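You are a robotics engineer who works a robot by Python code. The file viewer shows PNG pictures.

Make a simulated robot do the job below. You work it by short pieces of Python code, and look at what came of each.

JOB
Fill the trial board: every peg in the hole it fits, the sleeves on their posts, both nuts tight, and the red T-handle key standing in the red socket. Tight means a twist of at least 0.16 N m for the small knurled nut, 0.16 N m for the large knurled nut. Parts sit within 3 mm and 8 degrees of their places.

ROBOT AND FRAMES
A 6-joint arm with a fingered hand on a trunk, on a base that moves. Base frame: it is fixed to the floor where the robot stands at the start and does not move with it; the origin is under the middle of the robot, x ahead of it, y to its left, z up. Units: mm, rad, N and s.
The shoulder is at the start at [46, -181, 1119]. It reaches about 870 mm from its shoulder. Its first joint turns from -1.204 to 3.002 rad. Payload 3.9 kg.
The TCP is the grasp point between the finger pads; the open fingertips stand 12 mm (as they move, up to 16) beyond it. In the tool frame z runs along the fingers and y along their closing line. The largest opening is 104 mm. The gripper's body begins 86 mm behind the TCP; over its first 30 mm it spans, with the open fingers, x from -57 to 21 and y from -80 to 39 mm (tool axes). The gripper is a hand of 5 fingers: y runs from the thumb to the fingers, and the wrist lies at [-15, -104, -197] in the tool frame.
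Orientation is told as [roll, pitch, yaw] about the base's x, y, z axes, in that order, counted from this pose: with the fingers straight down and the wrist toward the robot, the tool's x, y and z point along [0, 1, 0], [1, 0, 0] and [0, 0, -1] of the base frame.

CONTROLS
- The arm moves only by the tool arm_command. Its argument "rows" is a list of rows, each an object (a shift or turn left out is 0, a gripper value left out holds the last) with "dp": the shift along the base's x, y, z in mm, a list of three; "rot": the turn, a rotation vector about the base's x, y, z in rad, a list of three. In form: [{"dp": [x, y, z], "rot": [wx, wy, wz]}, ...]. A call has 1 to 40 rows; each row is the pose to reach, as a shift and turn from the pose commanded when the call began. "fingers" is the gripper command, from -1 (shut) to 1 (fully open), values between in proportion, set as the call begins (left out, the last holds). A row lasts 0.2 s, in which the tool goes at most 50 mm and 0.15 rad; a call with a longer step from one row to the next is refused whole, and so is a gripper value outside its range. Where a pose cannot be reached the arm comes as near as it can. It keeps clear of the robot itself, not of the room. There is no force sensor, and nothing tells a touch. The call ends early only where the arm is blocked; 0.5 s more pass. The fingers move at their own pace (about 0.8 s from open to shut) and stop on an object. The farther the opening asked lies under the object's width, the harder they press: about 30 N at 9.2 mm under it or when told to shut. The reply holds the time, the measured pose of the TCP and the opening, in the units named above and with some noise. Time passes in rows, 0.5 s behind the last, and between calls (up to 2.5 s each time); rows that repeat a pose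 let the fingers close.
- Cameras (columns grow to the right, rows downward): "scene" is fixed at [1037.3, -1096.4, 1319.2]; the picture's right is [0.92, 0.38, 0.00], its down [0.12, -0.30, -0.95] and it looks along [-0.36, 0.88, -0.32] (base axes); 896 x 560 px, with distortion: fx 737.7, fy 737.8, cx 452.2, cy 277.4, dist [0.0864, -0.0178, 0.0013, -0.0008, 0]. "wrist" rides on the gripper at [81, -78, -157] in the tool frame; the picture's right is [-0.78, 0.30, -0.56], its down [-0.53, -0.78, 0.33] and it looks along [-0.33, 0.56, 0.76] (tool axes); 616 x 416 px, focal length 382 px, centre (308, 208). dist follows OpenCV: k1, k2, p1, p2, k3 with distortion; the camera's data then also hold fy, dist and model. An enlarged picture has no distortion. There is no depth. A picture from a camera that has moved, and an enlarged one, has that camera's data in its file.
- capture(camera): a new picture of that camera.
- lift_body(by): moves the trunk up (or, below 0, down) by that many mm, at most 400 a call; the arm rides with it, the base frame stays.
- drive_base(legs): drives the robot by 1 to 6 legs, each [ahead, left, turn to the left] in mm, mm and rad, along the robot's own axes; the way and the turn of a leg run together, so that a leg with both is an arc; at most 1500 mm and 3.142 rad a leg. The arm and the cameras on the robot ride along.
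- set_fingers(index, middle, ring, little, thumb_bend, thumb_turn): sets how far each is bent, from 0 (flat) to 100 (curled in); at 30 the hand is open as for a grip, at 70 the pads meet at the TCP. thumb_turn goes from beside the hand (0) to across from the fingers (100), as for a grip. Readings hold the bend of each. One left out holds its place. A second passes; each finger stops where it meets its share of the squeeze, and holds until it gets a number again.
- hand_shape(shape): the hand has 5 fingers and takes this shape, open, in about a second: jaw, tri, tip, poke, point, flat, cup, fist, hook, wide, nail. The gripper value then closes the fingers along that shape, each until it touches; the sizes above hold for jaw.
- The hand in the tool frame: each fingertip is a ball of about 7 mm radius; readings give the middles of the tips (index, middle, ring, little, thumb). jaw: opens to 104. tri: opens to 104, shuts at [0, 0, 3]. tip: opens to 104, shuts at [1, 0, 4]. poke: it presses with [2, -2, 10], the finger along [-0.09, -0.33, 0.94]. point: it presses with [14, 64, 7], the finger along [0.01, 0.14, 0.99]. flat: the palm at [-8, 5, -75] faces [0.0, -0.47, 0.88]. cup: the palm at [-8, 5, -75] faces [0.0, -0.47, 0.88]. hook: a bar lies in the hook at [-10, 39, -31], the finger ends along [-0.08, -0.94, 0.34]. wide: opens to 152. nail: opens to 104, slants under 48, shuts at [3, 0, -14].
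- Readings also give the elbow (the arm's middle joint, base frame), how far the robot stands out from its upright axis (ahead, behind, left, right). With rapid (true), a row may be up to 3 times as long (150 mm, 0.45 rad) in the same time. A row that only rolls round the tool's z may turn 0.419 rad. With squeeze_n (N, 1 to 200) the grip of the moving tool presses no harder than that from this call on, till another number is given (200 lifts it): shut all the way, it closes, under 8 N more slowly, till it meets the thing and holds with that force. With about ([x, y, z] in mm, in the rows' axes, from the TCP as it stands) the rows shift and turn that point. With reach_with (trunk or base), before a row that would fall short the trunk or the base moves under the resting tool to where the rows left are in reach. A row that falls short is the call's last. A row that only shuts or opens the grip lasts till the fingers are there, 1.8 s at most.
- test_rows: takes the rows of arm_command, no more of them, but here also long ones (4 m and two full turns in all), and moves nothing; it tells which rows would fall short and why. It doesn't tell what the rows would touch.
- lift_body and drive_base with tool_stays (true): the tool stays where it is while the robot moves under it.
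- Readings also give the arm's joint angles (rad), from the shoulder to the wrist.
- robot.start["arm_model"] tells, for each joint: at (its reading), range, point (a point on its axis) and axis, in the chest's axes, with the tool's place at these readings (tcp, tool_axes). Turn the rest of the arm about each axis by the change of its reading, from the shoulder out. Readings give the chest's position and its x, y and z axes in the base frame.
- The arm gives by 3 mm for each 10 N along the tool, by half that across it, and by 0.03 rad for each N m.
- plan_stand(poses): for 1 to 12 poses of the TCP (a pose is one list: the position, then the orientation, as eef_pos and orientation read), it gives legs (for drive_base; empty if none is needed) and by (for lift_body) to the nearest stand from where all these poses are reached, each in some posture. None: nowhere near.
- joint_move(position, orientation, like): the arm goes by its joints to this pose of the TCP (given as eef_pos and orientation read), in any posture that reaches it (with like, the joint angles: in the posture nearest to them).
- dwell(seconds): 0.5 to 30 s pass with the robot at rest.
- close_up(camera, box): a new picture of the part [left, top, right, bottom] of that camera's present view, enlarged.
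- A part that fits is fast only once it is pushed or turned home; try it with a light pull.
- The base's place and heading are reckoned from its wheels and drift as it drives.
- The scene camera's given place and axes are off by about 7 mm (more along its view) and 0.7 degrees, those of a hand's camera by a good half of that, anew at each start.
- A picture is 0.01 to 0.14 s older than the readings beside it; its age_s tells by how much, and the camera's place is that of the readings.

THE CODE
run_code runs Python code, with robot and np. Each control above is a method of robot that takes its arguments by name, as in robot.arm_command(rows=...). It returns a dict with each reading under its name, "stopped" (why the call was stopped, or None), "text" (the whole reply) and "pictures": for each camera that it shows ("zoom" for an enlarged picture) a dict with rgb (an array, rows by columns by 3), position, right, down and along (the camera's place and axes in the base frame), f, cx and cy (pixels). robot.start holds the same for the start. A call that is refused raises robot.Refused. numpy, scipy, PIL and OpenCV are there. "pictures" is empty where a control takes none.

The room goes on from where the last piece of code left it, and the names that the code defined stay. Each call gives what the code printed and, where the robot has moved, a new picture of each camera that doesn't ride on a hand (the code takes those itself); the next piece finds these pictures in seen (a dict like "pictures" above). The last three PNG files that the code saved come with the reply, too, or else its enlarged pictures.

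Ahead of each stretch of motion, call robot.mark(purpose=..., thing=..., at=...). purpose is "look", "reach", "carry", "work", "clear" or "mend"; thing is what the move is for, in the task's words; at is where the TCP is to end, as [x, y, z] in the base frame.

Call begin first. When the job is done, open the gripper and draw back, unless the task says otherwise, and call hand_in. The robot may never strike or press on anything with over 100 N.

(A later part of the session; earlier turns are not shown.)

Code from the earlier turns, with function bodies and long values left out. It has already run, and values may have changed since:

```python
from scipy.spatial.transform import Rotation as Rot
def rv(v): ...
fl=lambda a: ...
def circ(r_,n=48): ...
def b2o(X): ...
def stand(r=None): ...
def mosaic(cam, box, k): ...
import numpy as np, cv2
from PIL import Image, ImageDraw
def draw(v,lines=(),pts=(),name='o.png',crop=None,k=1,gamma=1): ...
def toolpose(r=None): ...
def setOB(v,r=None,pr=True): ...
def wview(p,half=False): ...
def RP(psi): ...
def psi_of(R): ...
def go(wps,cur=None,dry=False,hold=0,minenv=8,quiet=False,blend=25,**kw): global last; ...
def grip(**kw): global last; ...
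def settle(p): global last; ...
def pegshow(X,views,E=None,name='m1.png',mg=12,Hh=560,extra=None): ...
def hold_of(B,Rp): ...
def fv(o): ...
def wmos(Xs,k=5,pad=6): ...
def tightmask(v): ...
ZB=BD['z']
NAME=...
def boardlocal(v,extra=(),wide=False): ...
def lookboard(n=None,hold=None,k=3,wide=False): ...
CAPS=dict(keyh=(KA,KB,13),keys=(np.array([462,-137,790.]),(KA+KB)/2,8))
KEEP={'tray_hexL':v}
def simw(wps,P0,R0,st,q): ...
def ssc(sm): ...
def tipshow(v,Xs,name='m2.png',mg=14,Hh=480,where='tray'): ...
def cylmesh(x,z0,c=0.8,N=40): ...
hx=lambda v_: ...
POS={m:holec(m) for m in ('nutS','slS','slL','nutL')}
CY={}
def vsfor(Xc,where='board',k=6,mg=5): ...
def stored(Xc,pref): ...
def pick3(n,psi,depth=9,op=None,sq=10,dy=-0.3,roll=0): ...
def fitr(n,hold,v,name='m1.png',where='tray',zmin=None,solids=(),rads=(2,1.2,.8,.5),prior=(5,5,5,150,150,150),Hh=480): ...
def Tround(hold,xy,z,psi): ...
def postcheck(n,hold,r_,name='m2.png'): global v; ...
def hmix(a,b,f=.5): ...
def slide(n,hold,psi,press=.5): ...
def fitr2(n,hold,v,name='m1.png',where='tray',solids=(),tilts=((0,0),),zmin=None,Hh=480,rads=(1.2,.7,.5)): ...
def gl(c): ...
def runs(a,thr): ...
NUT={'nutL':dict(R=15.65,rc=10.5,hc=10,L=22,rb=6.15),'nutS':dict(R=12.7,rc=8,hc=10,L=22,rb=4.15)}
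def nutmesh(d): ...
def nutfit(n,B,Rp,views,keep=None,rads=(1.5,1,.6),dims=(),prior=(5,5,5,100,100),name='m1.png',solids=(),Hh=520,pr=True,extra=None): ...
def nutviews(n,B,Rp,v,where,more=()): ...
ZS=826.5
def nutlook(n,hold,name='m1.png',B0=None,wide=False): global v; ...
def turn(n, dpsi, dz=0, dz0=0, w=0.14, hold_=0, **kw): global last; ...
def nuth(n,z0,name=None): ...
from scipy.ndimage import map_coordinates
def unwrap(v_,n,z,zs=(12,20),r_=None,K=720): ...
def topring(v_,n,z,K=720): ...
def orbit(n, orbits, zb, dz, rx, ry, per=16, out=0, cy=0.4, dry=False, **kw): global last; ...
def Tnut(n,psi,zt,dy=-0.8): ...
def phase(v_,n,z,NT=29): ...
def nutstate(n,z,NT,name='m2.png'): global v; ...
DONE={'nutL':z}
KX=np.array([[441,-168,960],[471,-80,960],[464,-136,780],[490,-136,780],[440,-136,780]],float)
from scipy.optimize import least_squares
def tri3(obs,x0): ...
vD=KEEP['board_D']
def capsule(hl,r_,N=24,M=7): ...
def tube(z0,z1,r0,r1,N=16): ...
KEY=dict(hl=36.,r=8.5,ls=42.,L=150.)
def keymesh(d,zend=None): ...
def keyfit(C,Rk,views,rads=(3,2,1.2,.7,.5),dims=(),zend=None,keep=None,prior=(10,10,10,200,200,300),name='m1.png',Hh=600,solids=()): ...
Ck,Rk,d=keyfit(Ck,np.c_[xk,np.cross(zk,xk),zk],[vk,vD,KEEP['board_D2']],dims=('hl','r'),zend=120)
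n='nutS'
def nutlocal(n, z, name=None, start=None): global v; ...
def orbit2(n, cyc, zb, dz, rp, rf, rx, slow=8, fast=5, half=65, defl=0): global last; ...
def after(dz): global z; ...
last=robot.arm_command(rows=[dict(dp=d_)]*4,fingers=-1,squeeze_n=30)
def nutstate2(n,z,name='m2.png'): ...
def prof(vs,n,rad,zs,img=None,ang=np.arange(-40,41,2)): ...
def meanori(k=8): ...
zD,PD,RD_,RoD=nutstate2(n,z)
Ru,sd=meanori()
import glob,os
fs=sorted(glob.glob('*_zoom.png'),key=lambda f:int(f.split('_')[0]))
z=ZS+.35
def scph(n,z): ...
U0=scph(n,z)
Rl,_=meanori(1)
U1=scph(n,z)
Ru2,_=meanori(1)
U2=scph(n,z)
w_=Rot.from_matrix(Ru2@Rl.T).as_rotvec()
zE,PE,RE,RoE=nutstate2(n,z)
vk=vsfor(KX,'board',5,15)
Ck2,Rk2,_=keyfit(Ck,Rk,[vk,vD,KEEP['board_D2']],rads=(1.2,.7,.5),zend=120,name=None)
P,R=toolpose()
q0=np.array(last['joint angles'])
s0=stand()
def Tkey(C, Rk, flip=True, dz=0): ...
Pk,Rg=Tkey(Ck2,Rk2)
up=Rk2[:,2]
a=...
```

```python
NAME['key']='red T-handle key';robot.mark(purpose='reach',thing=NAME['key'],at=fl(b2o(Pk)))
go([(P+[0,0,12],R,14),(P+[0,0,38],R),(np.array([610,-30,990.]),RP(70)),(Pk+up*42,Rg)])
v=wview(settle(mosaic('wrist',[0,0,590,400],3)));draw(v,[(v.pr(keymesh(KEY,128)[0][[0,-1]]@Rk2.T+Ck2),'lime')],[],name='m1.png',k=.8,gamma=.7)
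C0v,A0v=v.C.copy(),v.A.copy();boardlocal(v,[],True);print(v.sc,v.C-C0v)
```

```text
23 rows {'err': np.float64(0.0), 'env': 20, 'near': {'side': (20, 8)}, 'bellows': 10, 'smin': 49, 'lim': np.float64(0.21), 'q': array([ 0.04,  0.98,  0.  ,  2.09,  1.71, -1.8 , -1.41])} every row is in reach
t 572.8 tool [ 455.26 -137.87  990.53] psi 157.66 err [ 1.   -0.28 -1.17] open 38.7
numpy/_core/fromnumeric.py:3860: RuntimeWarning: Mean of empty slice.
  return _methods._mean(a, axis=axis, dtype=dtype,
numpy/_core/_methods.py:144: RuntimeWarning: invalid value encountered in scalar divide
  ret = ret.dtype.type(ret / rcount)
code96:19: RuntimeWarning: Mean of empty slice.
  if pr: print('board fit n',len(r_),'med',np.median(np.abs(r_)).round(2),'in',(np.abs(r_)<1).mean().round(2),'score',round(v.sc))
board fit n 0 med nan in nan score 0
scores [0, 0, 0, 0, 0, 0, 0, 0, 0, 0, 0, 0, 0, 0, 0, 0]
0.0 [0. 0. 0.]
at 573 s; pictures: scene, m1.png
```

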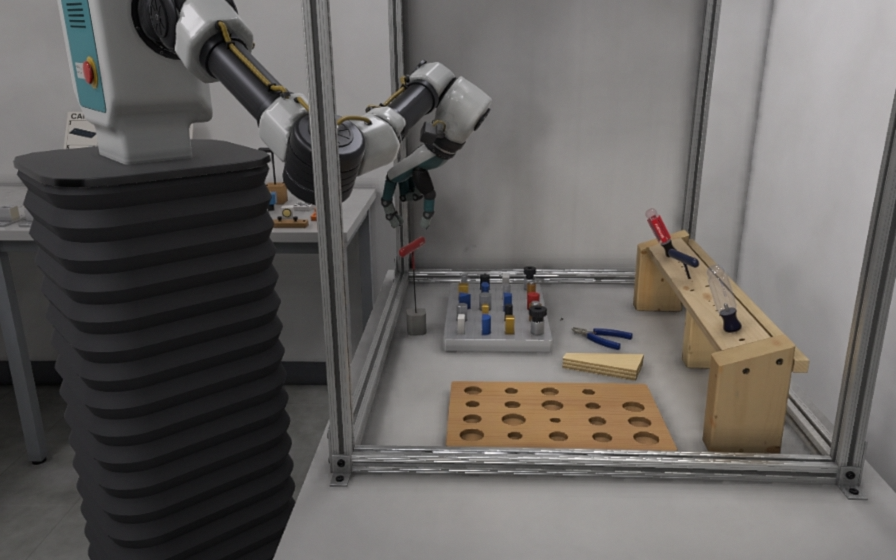

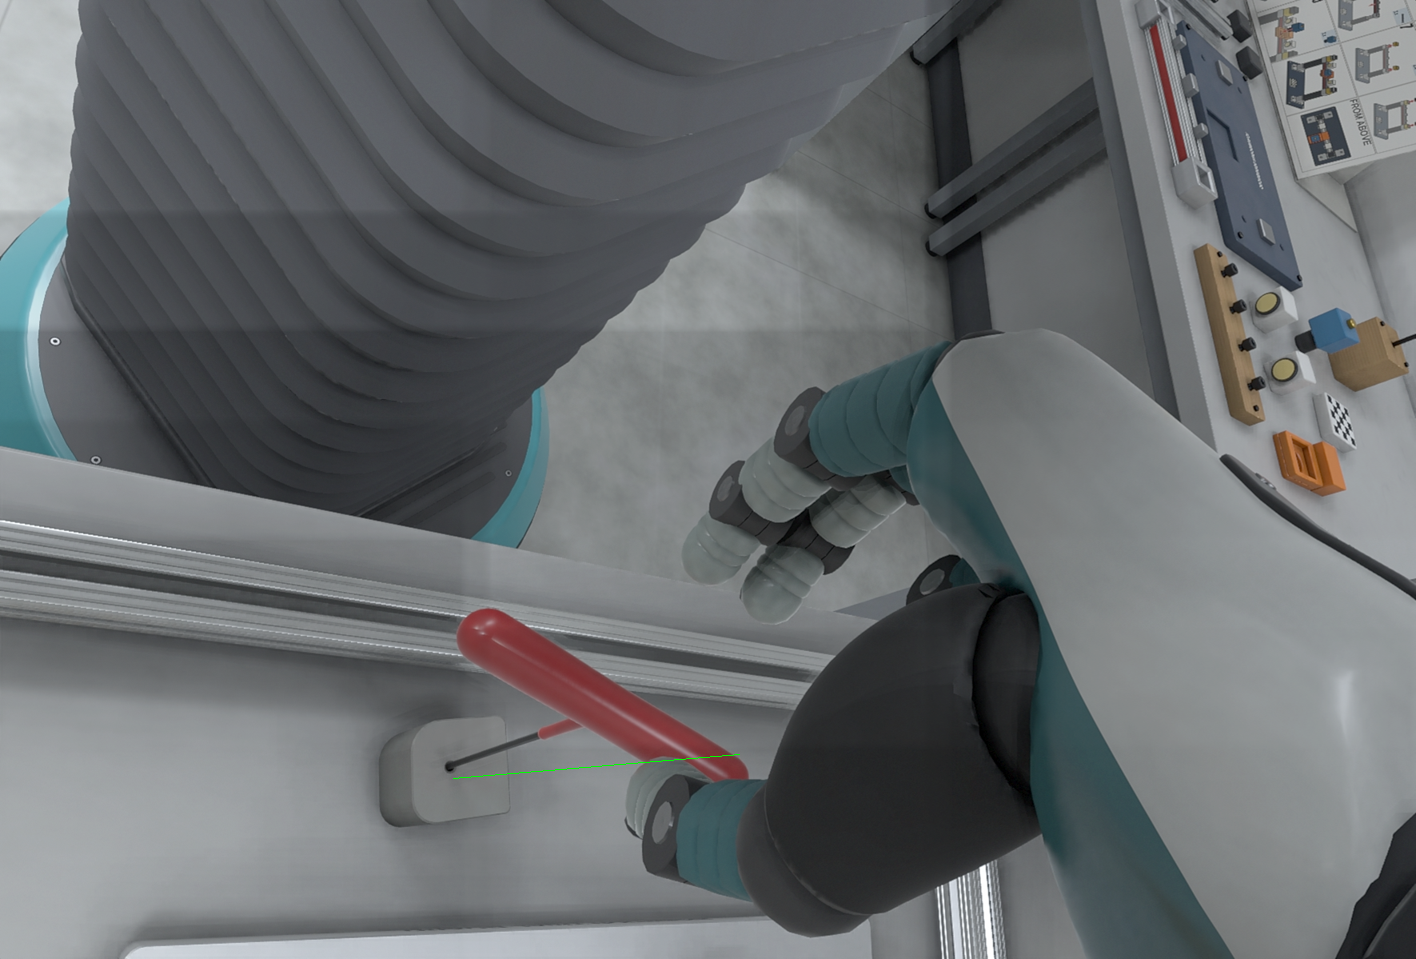

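```python
v.C,v.A=C0v.copy(),A0v.copy()
def keyviews(C,Rk,v,zend=128,mg=12,more=()):
    X=np.vstack([keymesh(KEY,zend)[0]@Rk.T+C]+list(more));vw=wmos(X,5,mg);vw.C,vw.A=v.C.copy(),v.A.copy();tightmask(vw);return vw,vsfor(X,'board',6,mg)
vw,vs=keyviews(Ck2,Rk2,v)
Cs,Rs_,_=keyfit(Ck2,Rk2,[vs],rads=(1.2,.7,.5),zend=120,prior=(3,.3,3,5,100,100),name=None)
Cw,Rw,_=keyfit(Cs+[-2,0,0],Rs_,[vw],rads=(4,3,2,1.2,.7,.5),zend=120,prior=(10,10,10,5,5,20),name='m1.png',Hh=500);print(Cs-Cw)
v.C=v.C+Cs-Cw;setOB(v);P,R=toolpose()
vw_,vs_=tipshow(v,[capsule(KEY['hl'],KEY['r'])@Rs_.T+Cs],name='m2.png',where='board',mg=10)
```

```text
key [ 456.7  -136.34  946.82] axis [-21.31 -29.74] hd 67.8 {} n [246] med [0.39] sd [0.05 0.3  0.09 1.57 0.54 1.77]
key [ 448.29 -129.48  921.83] axis [-65.25 -48.7 ] hd 64.7 {} n [283] med [0.75] sd [0.06 0.08 0.22 4.15 2.5  0.86]
[ 8.4  -6.86 24.99]
tool [ 461.15 -145.9  1016.89] shift [ 8.4  -6.86 24.99] dyaw(mrad) 0.0 tilt vs reading [ 0. -0.] tilt [27.74 31.62]
tips [array([ 433.9, -143.9, 1012.6]), array([ 485.8, -155.8, 1014.2])]
at 573 s; pictures: m1.png, m2.png
```

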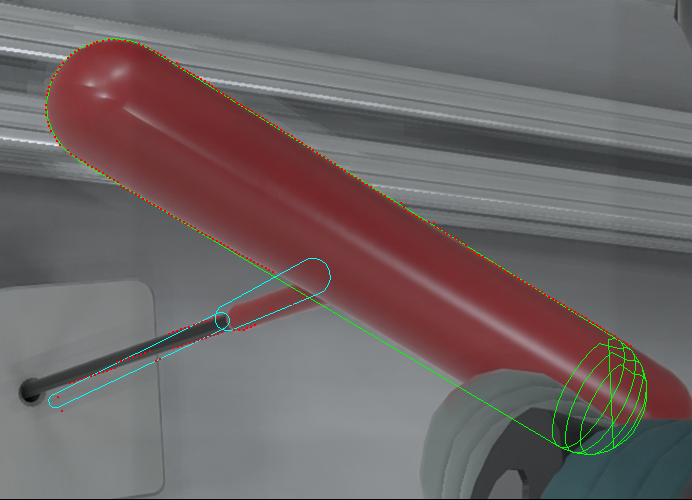

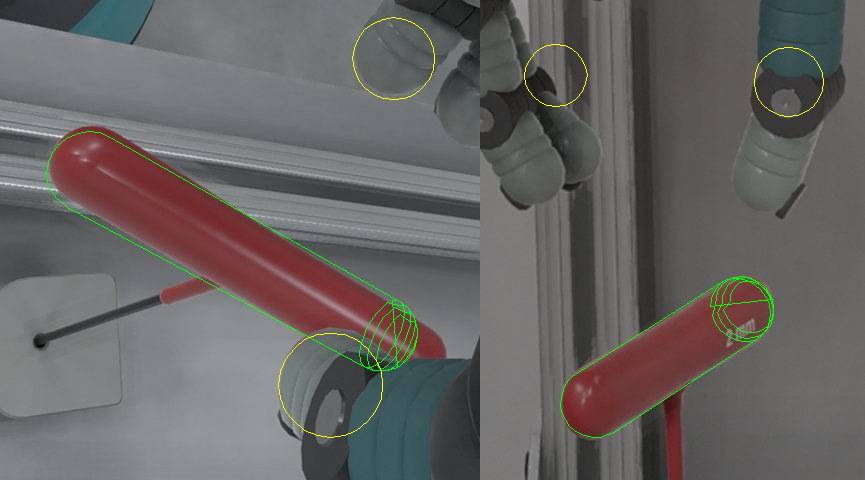

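```python
v.C,v.A=C0v.copy(),A0v.copy();setOB(v);vw.C,vw.A=v.C.copy(),v.A.copy()
def keymesh(d,zend=None):
    A=capsule(d['hl'],d['r'])*[1,d['ry']/d['r'],d['rz']/d['r']];S_=tube(-14,-d['ls'],2.2,1.7);H=tube(-d['ls']-2,-(zend or d['L']),1.1,1.1)
    return np.vstack([A,S_,H]),[(0,len(A)),(len(A),len(S_)),(len(A)+len(S_),len(H))]
KEY.update(ry=6.4,rz=8.0)
Cw,Rw,_=keyfit(Cs+[-2,0,0],Rs_,[vw],rads=(3,2,1.2,.7,.5),zend=120,prior=(5,5,.05,1,1,3),name=None,dims=('ry',));print(Cs-Cw)
vw.C=vw.C+Cs-Cw
C4,R4,d=keyfit(Cs,Rs_,[vs,vD,KEEP['board_D2'],vw],rads=(1.5,1,.7,.5),zend=120,dims=('hl','r','ry','rz'),name='m1.png',Hh=420)
```

```text
tool [ 452.75 -139.04  991.9 ] shift [ -8.4    6.86 -24.99] dyaw(mrad) 0.0 tilt vs reading [ 0. -0.] tilt [27.74 31.62]
key [ 454.54 -138.27  946.86] axis [-31.11 -31.57] hd 65.5 {'ry': np.float64(6.49)} n [315] med [0.78] sd [0.02 0.02 0.05 0.91 0.49 0.38]
[ 2.15  1.93 -0.04]
key [ 456.19 -137.17  946.51] axis [-26.75 -37.84] hd 65.4 {'hl': np.float64(35.45), 'r': np.float64(6.87), 'ry': np.float64(6.52), 'rz': np.float64(7.8)} n [242, 215, 243, 336] med [0.5, 0.59, 1.14, 0.92] sd [0.01 0.02 0.01 0.32 0.27 0.34]
at 573 s; pictures: m1.png
```

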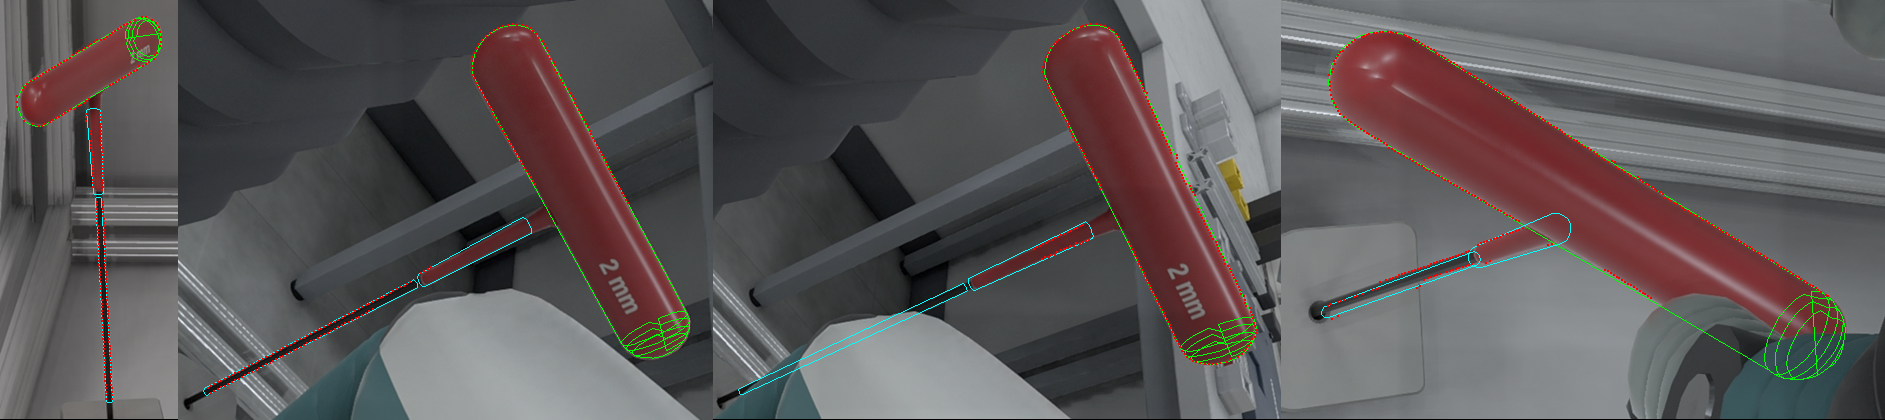

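```python
KEY.update(d);v.C=v.C+Cs-Cw;setOB(v);Ck,Rk=C4,R4
vw_,vs_=tipshow(v,[keymesh(KEY,60)[0][:336]@Rk.T+Ck],name='m3.png',where='board',mg=10,Hh=400)
Pk,Rg=Tkey(Ck,Rk);up=Rk[:,2];print(Pk,psi_of(Rg))
go([(Pk+up*24,Rg,14),(Pk,Rg,10)],fingers=fv(30),blend=5)
def keylocal(C,Rk,name='m1.png',zend=120):
    global v
    v=wview(settle(mosaic('wrist',[0,0,590,400],3)));vw,vs=keyviews(C,Rk,v)
    Cw,Rw,_=keyfit(C,Rk,[vw],rads=(3,2,1.2,.7,.5),zend=zend,prior=(5,5,.05,1,1,3),name=name,Hh=400);print('correction',C-Cw);v.C=v.C+C-Cw;setOB(v);return v
keylocal(Ck,Rk);P,R=toolpose();print('handle in tool',R.T@(Ck-P),last['fingertips'])
vw_,vs_=tipshow(v,[keymesh(KEY,60)[0][:336]@Rk.T+Ck],name='m2.png',where='board',mg=10,Hh=480)
```

```text
tool [ 454.9  -137.11  991.86] shift [ 2.15  1.93 -0.04] dyaw(mrad) 0.0 tilt vs reading [ 0. -0.] tilt [27.74 31.62]
tips [array([ 427.7, -135.2,  987.6]), array([ 479.5, -147. ,  989.1])]
[ 455.64 -137.09  949.9 ] 155.3978963880267
4 rows {'err': np.float64(0.0), 'env': 40, 'near': {}, 'bellows': 161, 'smin': 48, 'lim': np.float64(0.24), 'q': array([-0.02,  0.9 ,  0.  ,  2.03,  1.6 , -1.77, -1.47])} every row is in reach
t 574.0 tool [ 458.76 -134.97  949.58] psi 155.54 err [ 3.12  2.12 -0.32] open 28.9
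key [ 457.28 -137.09  946.49] axis [-20.01 -36.36] hd 66.0 {} n [429] med [0.76] sd [0.01 0.02 0.04 0.89 0.39 0.43]
correction [-1.1  -0.08  0.02]
tool [ 455.27 -136.72  949.37] shift [-1.1  -0.08  0.02] dyaw(mrad) -0.0 tilt vs reading [ 0. -0.] tilt [22.36 33.  ]
handle in tool [ 0.15 -1.    2.86] [[9.2, 22.8, 3.8], [-8.8, 22.0, 4.3], [-25.8, -5.8, -55.5], [-35.5, -8.0, -61.8], [0.5, -24.0, 2.9]]
tips [array([ 430.8, -135.6,  945.1]), array([ 477. , -147. ,  946.6])]
at 574 s; pictures: scene, m3.png, m1.png, m2.png
```

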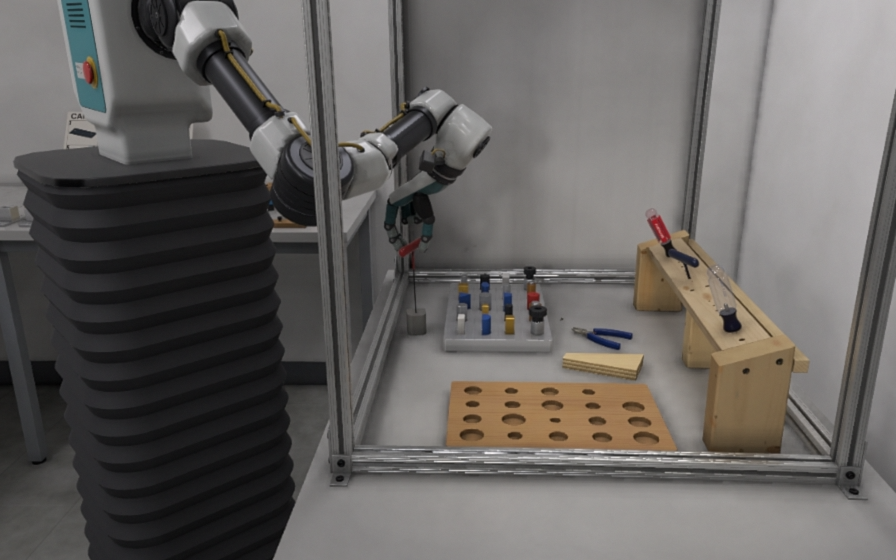

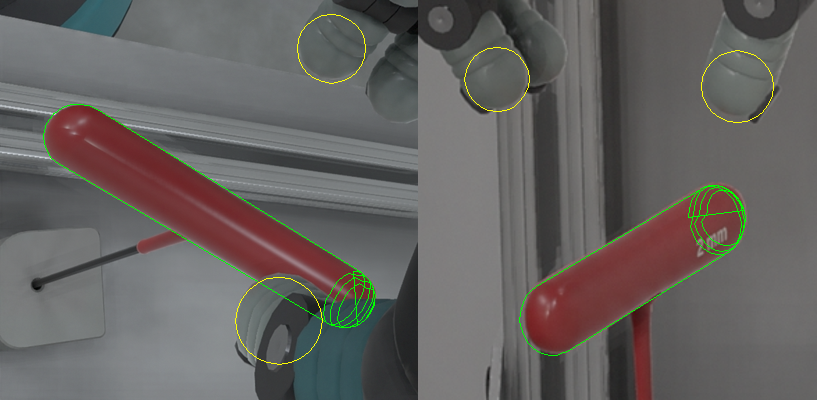

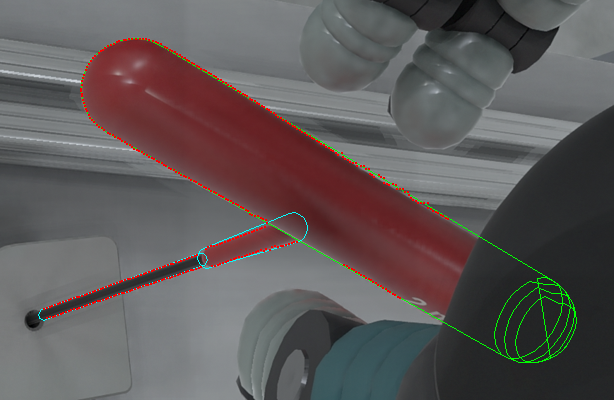

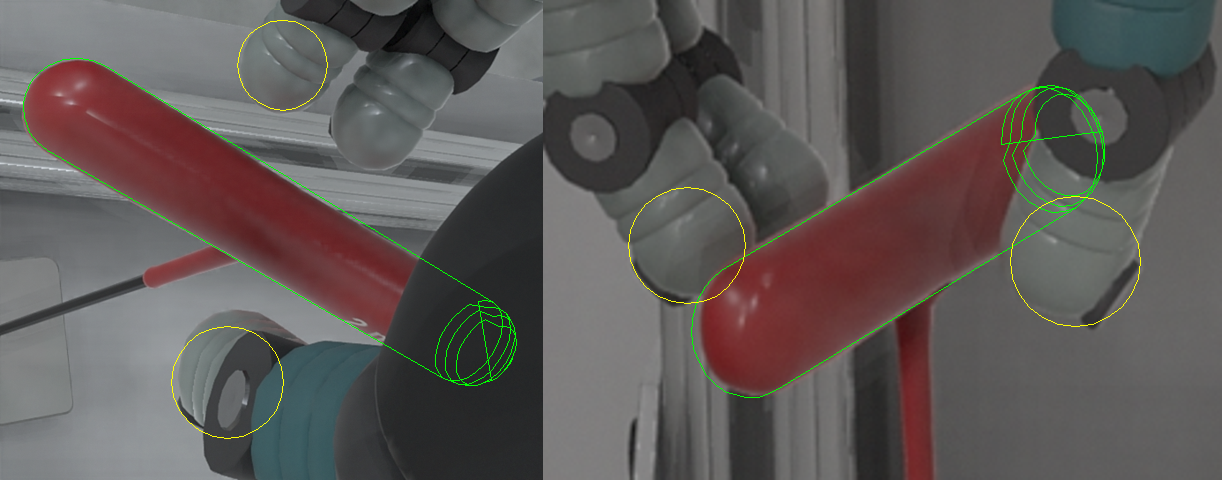

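```python
grip(fingers=-1,squeeze_n=7.8)
def keyhand(C,Rk,zend,name='m1.png',more=(),rads=(2.5,1.5,1,.7,.5),loc=None,solids=(),dims=()):
    global v
    v=loc() if loc else wview(settle(mosaic('wrist',[0,0,590,400],3)));P,R=toolpose()
    if C is None: C,Rk=P+R@hk[0],R@hk[1]
    vw,vs=keyviews(C,Rk,v,zend or KEY['L'],more=more);ft=np.array(last['fingertips'],float)
    def kf(v_): return lambda Y0,m:(Y0[:,2]<-12)|(np.min([np.linalg.norm(m-v_.pr(P+R@(ft[i]+[0,np.sign(ft[i][1])*k_*.6,-k_])),axis=1) for i in (0,1,4) for k_ in (0,10,20)],0)>10*v_.ppm(P))
    C,Rk,d=keyfit(C,Rk,[vw,vs],rads=rads,zend=zend,keep=[kf(vw),kf(vs)],name=name,Hh=560,solids=solids,dims=dims);h=hold_of(C,Rk);print('hold',h[0],'shaft in tool',-h[1][:2,2]*1000);return C,Rk,h,vw,vs
C,Rq,hk,vw,vs=keyhand(Ck,Rk,120)
```

```text
t 575.3 open 6.2 [66.0, 67.0, 96.0, 96.0, 67.0, 100.0] [[8.9, 10.3, 4.8], [-8.8, 10.6, 4.7], [-0.7, -13.0, 3.1]] None
key [ 456.09 -137.85  947.67] axis [-26.2  -61.71] hd 68.4 {} n [217, 185] med [0.61, 0.5] sd [0.03 0.03 0.07 1.19 0.53 0.79]
hold [ 0.5  -1.35  1.81] shaft in tool [-27.54  12.17]
at 575 s; pictures: scene, m1.png
```

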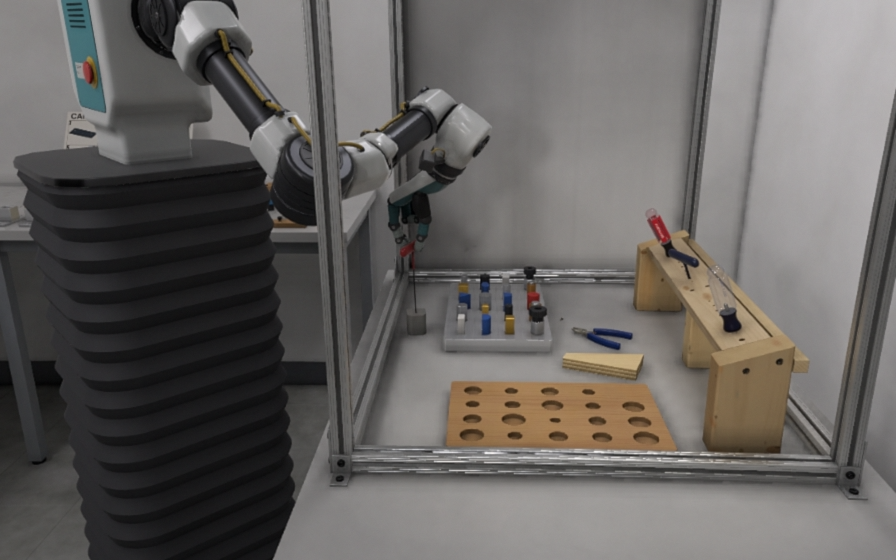

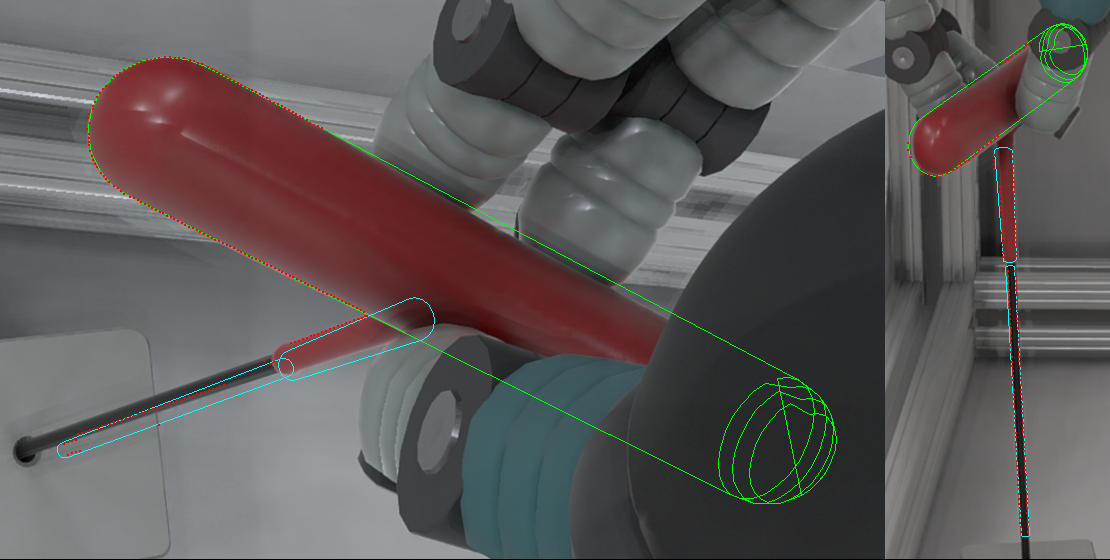

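```python
robot.mark(purpose='carry',thing=NAME['key'],at=fl(b2o(np.r_[POS['sock'],965])))
hk=hold_of(Ck+[0,0,.5],Rk);P,R=toolpose();sv=dict(CAPS);CAPS.clear()
go([(P+up*40,R,9),(P+up*62,R,14)],blend=3);print([last['fingertips'][i] for i in (0,1,4)])
v=wview(settle(mosaic('wrist',[0,0,590,400],3)));P,R=toolpose();KEY['L']=160;C,Rq=P+R@hk[0],R@hk[1];vw,vs=keyviews(C,Rq,v,170)
pegshow(keymesh(KEY)[0][:336]@Rq.T+C,[vw,vs],None,'m1.png',Hh=800,mg=6,extra=lambda v_:[(v_.pr(np.array([C+Rq@[4,0,-150],C+Rq@[4,0,-160],C+Rq@[8,0,-160],C+Rq@[8,0,-170]])),'cyan')])
```

```text
7 rows {'err': np.float64(0.0), 'env': 53, 'near': {}, 'bellows': 163, 'smin': 41, 'lim': np.float64(0.23), 'q': array([ 0.02,  1.1 ,  0.  ,  2.12,  1.81, -1.7 , -1.37])} every row is in reach
t 577.1 tool [ 455.72 -139.44 1011.8 ] psi 155.54 err [ 2.36 -0.2   0.38] open 4.9
[[7.9, 10.8, 5.1], [-9.1, 10.3, 4.0], [0.0, -11.1, 2.5]]
at 577 s; pictures: scene, m1.png
```

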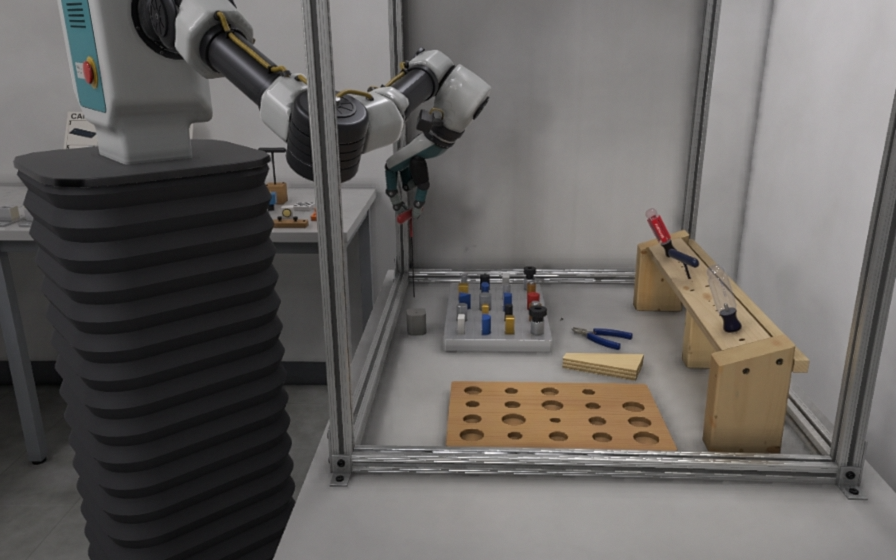

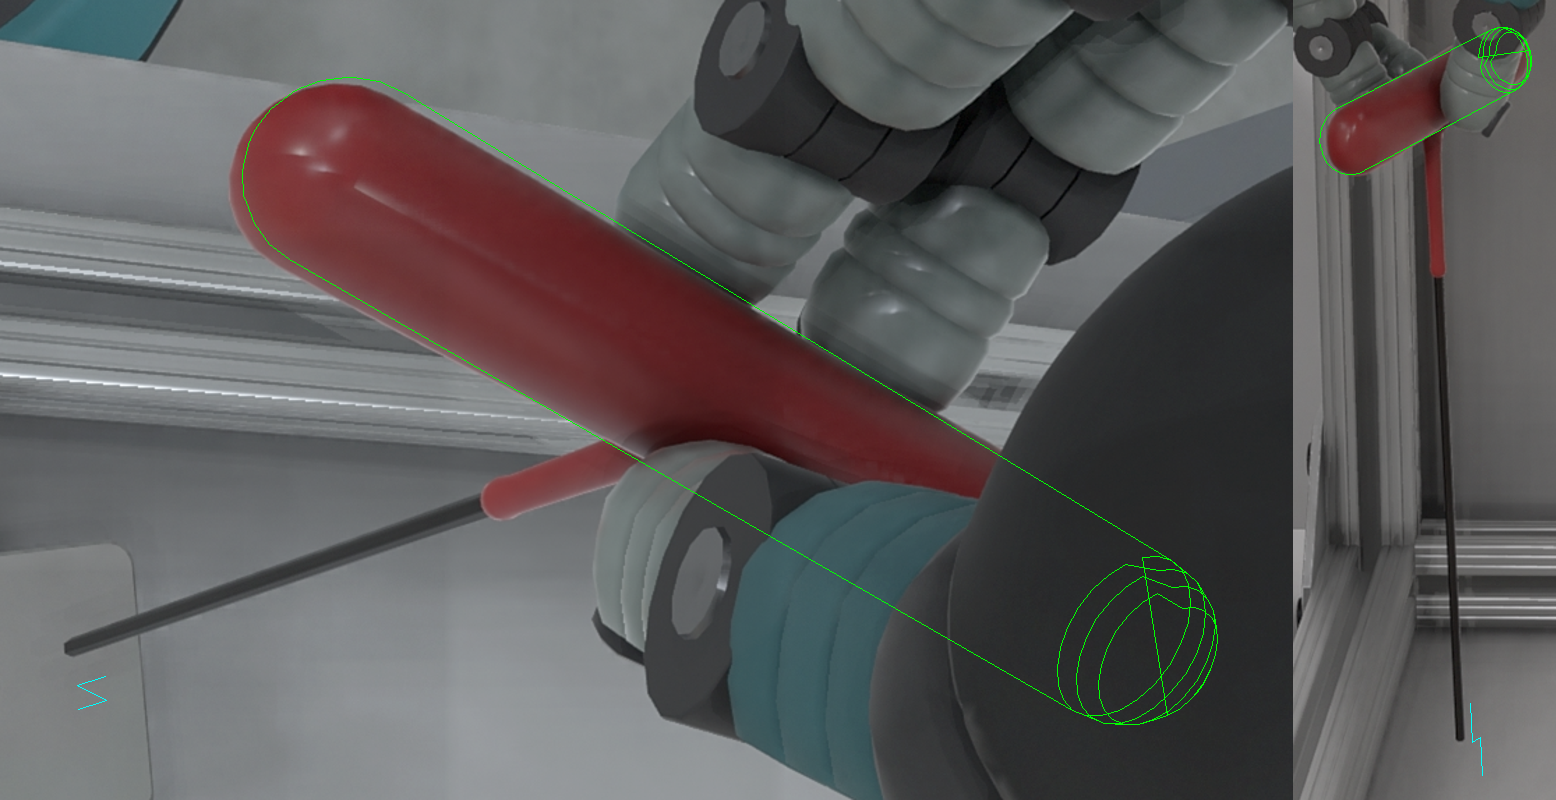

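```python
def shaftline(v_,C,Rq,z0=50,z1=150,wid=7):
    # centre line of the dark shaft, and its end, in one picture
    im=v_.p['rgb'].astype(float).max(-1);zz=np.linspace(z0,z1,60);Y=C-zz[:,None]*Rq[:,2];pp=v_.pr(Y);d=pp[-1]-pp[0];d/=np.linalg.norm(d);nn=np.array([-d[1],d[0]]);pts=[]
    for p,y in zip(pp,Y):
        k=v_.ppm(y);s=np.arange(-wid*k,wid*k,.25);q=p+s[:,None]*nn;g=map_coordinates(im,[q[:,1],q[:,0]],order=1,mode='nearest');h=int(round(1.1*k/.25));e=max(2,h//2)
        cs=np.r_[0,np.cumsum(g)];i=np.arange(h+e+2,len(g)-h-e-2);mid=(cs[i+h]-cs[i-h])/(2*h);lf=(cs[i-h]-cs[i-h-e])/e;rt=(cs[i+h+e]-cs[i+h])/e;sc_=np.minimum(lf,rt)-mid;j=i[sc_.argmax()]
        if sc_.max()<8: continue
        lo_=g[j-h//2:j+h//2+1].max();a=j;b=j;ta=(lo_+g[j-h-e:j-h].mean())/2;tb=(lo_+g[j+h:j+h+e].mean())/2
        while a>0 and g[a]<ta: a-=1
        while b<len(g)-1 and g[b]<tb: b+=1
        pts.append(p+nn*(s[a]+s[b])/2)
    pts=np.array(pts);t=(pts-pp[0])@d;o=(pts-pp[0])@nn;best=None;rs=np.random.RandomState(0)
    for it in range(300):
        i,j=rs.choice(len(t),2,replace=False)
        if abs(t[i]-t[j])<20: continue
        m=np.abs(o-(o[i]+(o[j]-o[i])*(t-t[i])/(t[j]-t[i])))<.9
        if best is None or m.sum()>best.sum(): best=m
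    c=np.polyfit(t[best],o[best],1);L=lambda t_:pp[0]+np.outer(t_,d)+np.outer(np.polyval(c,t_),nn)
    te=(v_.pr((C-KEY['L']*Rq[:,2])[None])[0]-pp[0])@d;k=v_.ppm(C-KEY['L']*Rq[:,2]);ts=te+np.arange(-7*k,7*k,.25);q=L(ts);g=map_coordinates(im,[q[:,1],q[:,0]],order=1,mode='nearest')
    from scipy.ndimage import gaussian_filter1d as gf
    j=np.argmax(gf(g,3,order=1));return pts[best],q[j],L(np.array([0,ts[j]]))
def keytip(C,Rq,views,name='m1.png',extra=None,z1=150,crop=None):
    S_=[shaftline(v_,C,Rq,z1=z1) for v_ in views];L=KEY['L']
    def fun(x):
        tip,top=x[:3],x[3:6];a=(top-tip)/np.linalg.norm(top-tip);o=[]
        for v_,(pts,e,ln) in zip(views,S_):
            pa,pb=v_.pr(np.array([tip,top]));d=(pa-pb)/np.linalg.norm(pa-pb);o+=[(pts-pa)@[-d[1],d[0]]/3]
            rim=v_.pr(tip+circ(1.05,24)@np.array([np.cross(a,[1,0,0]),np.cross(a,np.cross(a,[1,0,0]))]));o+=[[(rim@d).max()-e@d]]
        return np.concatenate(o+[(top-C)/3])
    r_=least_squares(fun,np.r_[C-L*Rq[:,2],C]);tip,top=r_.x[:3],r_.x[3:];a=(top-tip)/np.linalg.norm(top-tip)
    print('tip',tip,'axis',a[:2]*1000,'length',round(np.linalg.norm(top-tip),1),'n',[len(s[0]) for s in S_],'max res',np.abs(r_.fun).max().round(2))
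    ims=[]
    for v_,(pts,e,ln) in zip(views,S_):
        k=v_.ppm(tip);c=v_.pr(tip[None])[0];ex=extra(v_) if extra else [];al=np.vstack([c[None]]+[e_[0] for e_ in ex]);lo=np.maximum(al.min(0)-14*k,0);hi=np.minimum(al.max(0)+14*k,[v_.w,v_.h])
        ims.append(draw(v_,[(v_.pr(np.array([tip,tip+a*30])),'lime')]+ex,[(pts,'yellow'),(e[None],'red')],name=None,crop=(*lo,*hi),k=520/(hi[1]-lo[1]),gamma=.75))
    O=Image.new('RGB',(sum(i.width for i in ims),520));x_=0
    for i in ims: O.paste(i,(x_,0));x_+=i.width
    O.save(name);Rn=rv(np.cross(Rq[:,2],a))@Rq;return tip,Rn
tip,Rn=keytip(C,Rq,[vw,vs],name='m2.png');ht=hold_of(tip,Rn);print(ht);hk=hold_of(tip+Rn[:,2]*KEY['L'],Rn)
ZK=833.35;P,R=toolpose();T=Tround(ht,POS['sock'],ZK+18,105);print(T[0])
go([T+(34,)])
v=lookboard(wide=True);P,R=toolpose();C,Rq=P+R@hk[0],R@hk[1];Xk=cylmesh(CY['sock'],ZB,.4);vw,vs=keyviews(C,Rq,v,170,more=[Xk])
hx=lambda v_:[(v_.pr(np.c_[circ(r_,30)+POS['sock'],np.full(30,z_)][np.r_[0:30,0]]),'cyan') for r_,z_ in ((2.8,ZK),(11.6,ZK))]
tip,Rn=keytip(C,Rq,[vw,vs],extra=hx);print('off',tip[:2]-POS['sock'],tip[2]-ZK,hold_of(tip,Rn)[0])
```

```text
tip [ 456.21 -133.27  849.59] axis [   1.79 -104.1 ] length 158.0 n [60, 56] max res 2.81
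(array([ -2.15,   2.09, 160.72]), array([[-1.  , -0.  ,  0.06],
       [-0.  ,  1.  , -0.05],
       [-0.06, -0.05, -1.  ]]))
[ 684.78  -59.73 1011.81]
10 rows {'err': np.float64(0.0), 'env': 61, 'near': {}, 'bellows': 128, 'smin': 44, 'lim': np.float64(0.11), 'q': array([ 0.79,  0.57,  0.  ,  1.13,  1.04, -1.83, -1.13])} every row is in reach
t 580.2 tool [ 687.57  -56.56 1014.5 ] psi 105.41 err [2.79 3.18 2.69] open 4.9
board fit n 749 med 0.34 in 0.74 score 297
scores [299, 296, 295, 295, 294, 293, 293, 292, 291, 290, 286, 286, 286, 285, 282, 265]
tool [ 687.13  -57.96 1014.52] shift [ 1.87 -1.53  0.67] dyaw(mrad) 4.3 tilt vs reading [-0.47 -1.41] tilt [-32.83 -65.78]
tip [684.05 -64.67 851.41] axis [15.25 28.4 ] length 162.4 n [60, 55] max res 2.06
off [4.13 3.3 ] 18.06353219147502 [ -3.49   3.14 163.2 ]
at 580 s; pictures: scene, m2.png, m1.png
```

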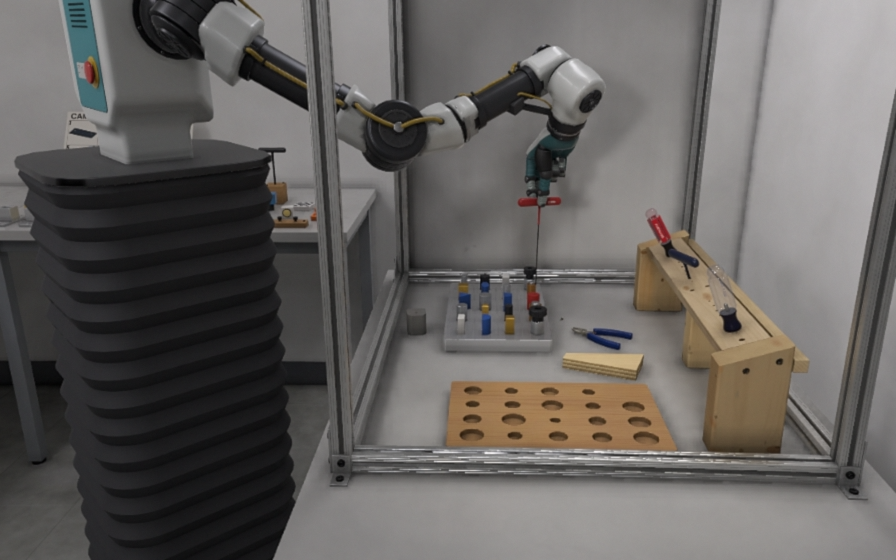

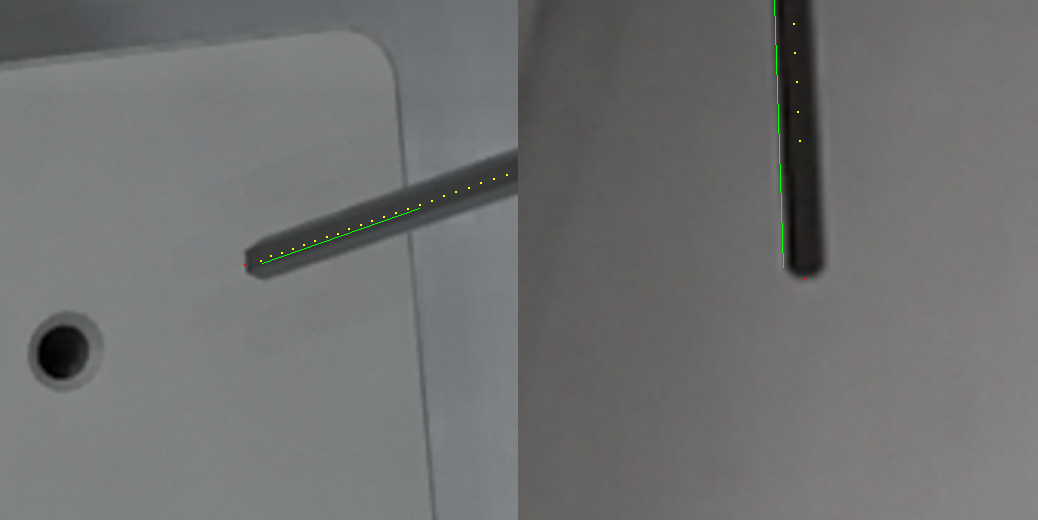

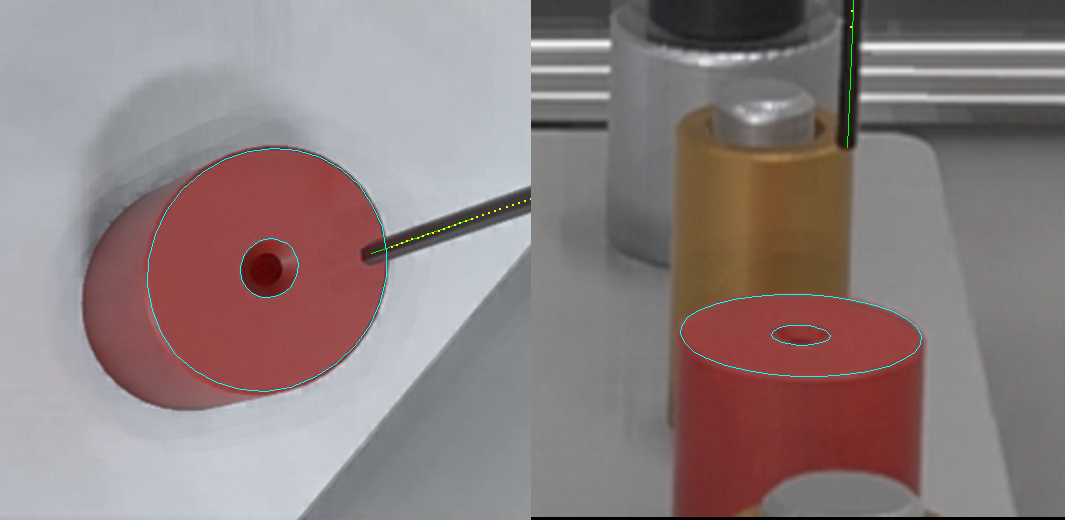

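```python
P,R=toolpose();C=P+R@[0.5,-0.8,2.5];a=(C-tip)/np.linalg.norm(C-tip);Rq=rv(np.cross(Rq[:,2],a))@Rq;KEY['L']=160.5
tip,Rn=keytip(C,Rq,[vw,vs],extra=hx);ht=hold_of(tip,Rn);hk=hold_of(tip+Rn[:,2]*KEY['L'],Rn);print(ht[0],hk[0])
T=Tround(ht,POS['sock'],ZK+4.5,105);go([(T[0]+[0,0,7],T[1],8),T+(5,)],blend=3,quiet=True)
def tipcheck():
    global v
    v=lookboard();P,R=toolpose();C,Rq=P+R@hk[0],R@hk[1];vw,vs=keyviews(C,Rq,v,170,more=[Xk])
    tip,Rn=keytip(C,Rq,[vw,vs],extra=hx);print('off',tip[:2]-POS['sock'],tip[2]-ZK,hold_of(tip,Rn)[0]);return tip,Rn,vw,vs
tip,Rn,vw,vs=tipcheck()
```

```text
tip [684.03 -64.72 851.52] axis [16.8  31.39] length 160.7 n [60, 55] max res 0.25
[ -3.44   3.1  163.1 ] [ 0.71 -1.4   2.72]
t 581.4 tool [683.21 -67.78 999.57] psi 105.08 err [ 2.92 -1.44 -1.44] open 4.9
board fit n 760 med 0.33 in 0.74 score 300
scores [300, 300, 300, 300, 299, 299, 299, 298, 298, 297]
tool [ 679.74  -65.99 1000.75] shift [0.48 1.58 0.95] dyaw(mrad) 0.7 tilt vs reading [-0.91 -2.61] tilt [-22.42 -34.74]
tip [677.24 -68.93 837.55] axis [14.05 10.14] length 160.6 n [60, 49] max res 0.2
off [-2.68 -0.96] 4.195899665164802 [ -2.2    2.08 163.22]
at 581 s; pictures: scene, m1.png
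```

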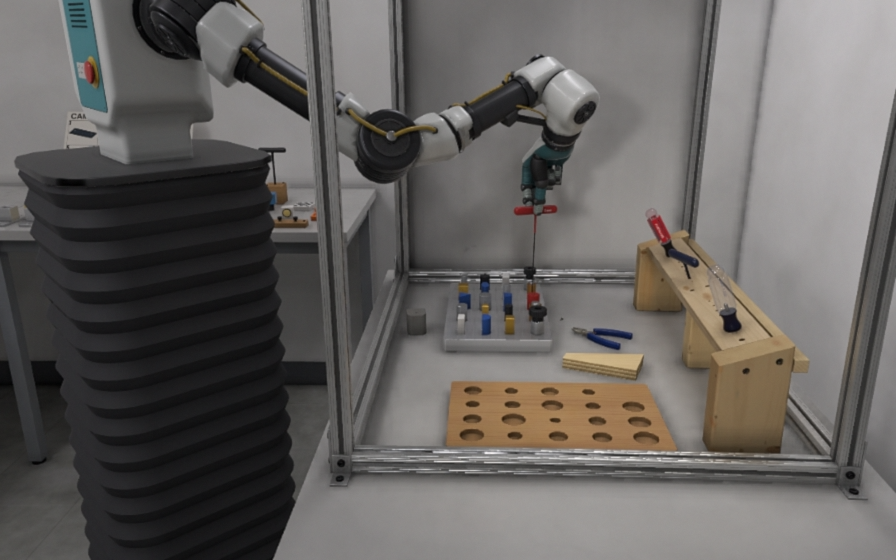

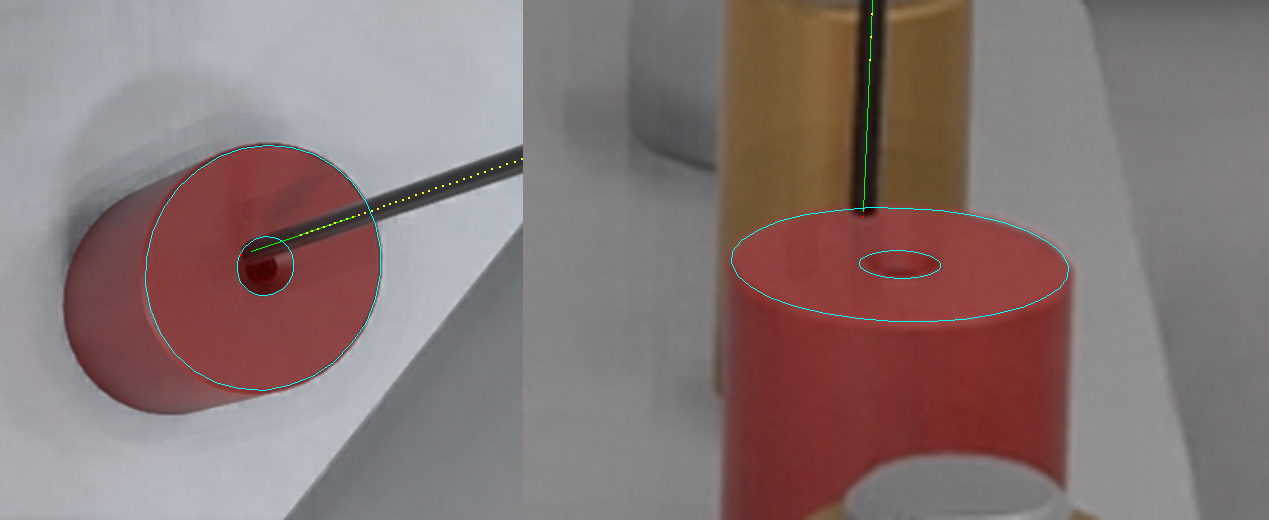

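```python
ht=hold_of(tip,Rn);hk=hold_of(tip+Rn[:,2]*KEY['L'],Rn);P,R=toolpose()
go([(P+np.r_[POS['sock'],ZK+2.2]-tip,R,3)],quiet=True);tip,Rn,vw,vs=tipcheck()
```

```text
t 582.3 tool [685.68 -63.53 999.92] psi 105.01 err [3.26 1.49 1.16] open 4.9
board fit n 762 med 0.34 in 0.74 score 297
scores [298, 298, 297, 297, 297, 296, 296, 296, 296, 286]
tool [681.61 -65.98 998.62] shift [-2.28 -0.35  0.2 ] dyaw(mrad) -2.0 tilt vs reading [-0.89 -1.43] tilt [-22.14 -35.87]
tip [678.65 -69.97 835.65] axis [19.61 21.41] length 160.3 n [60, 51] max res 0.29
off [-1.27 -2.  ] 2.2970311235602594 [ -1.3    1.42 163.04]
at 582 s; pictures: scene, m1.png
```

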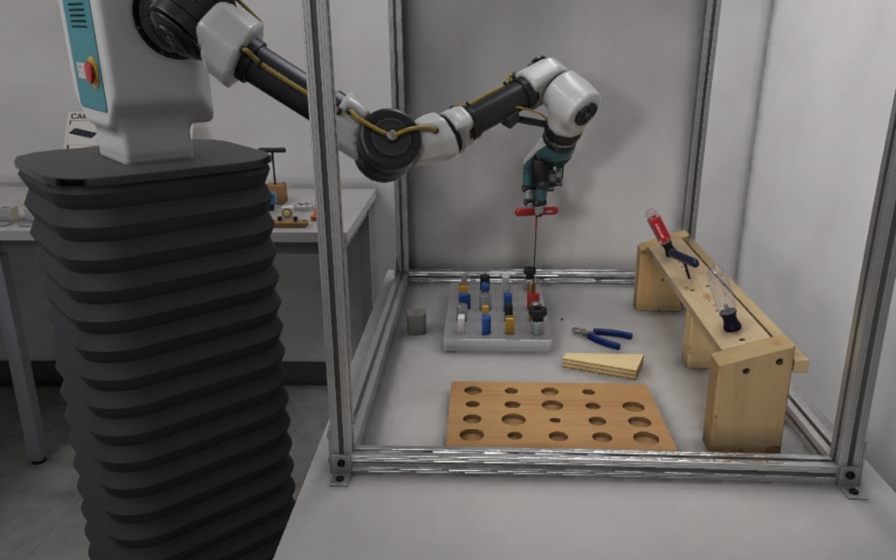

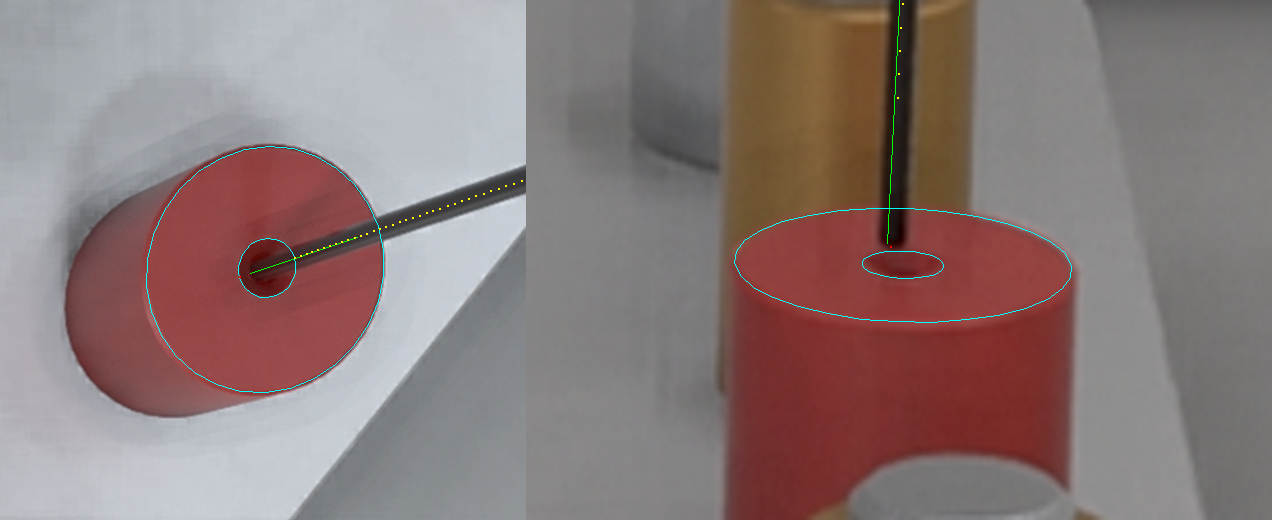

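```python
w6=wmos(np.array([tip+[6,6,0],tip-[6,6,0],tip+[0,0,14]]),6,6);w6.C,w6.A=v.C.copy(),v.A.copy();c=w6.pr(tip[None])[0];k=w6.ppm(tip)
draw(w6,hx(w6)[:1]+[(w6.pr(np.c_[circ(1.15,24)+tip[:2],np.full(24,tip[2])]),'lime')],[],name='m1.png',crop=(*(c-7*k),*(c+7*k)),k=700/(14*k),gamma=.5)
s6=vsfor(np.array([tip+[6,6,0],tip-[6,6,6],tip+[0,0,14]]));c=s6.pr(tip[None])[0];k=s6.ppm(tip)
draw(s6,hx(s6)[:1]+[(s6.pr(np.c_[circ(1.15,24)+tip[:2],np.full(24,tip[2])]),'lime')],[],name='m2.png',crop=(*(c-7*k),*(c+7*k)),k=700/(14*k),gamma=.6)
```

```text
at 582 s; pictures: m1.png, m2.png
```

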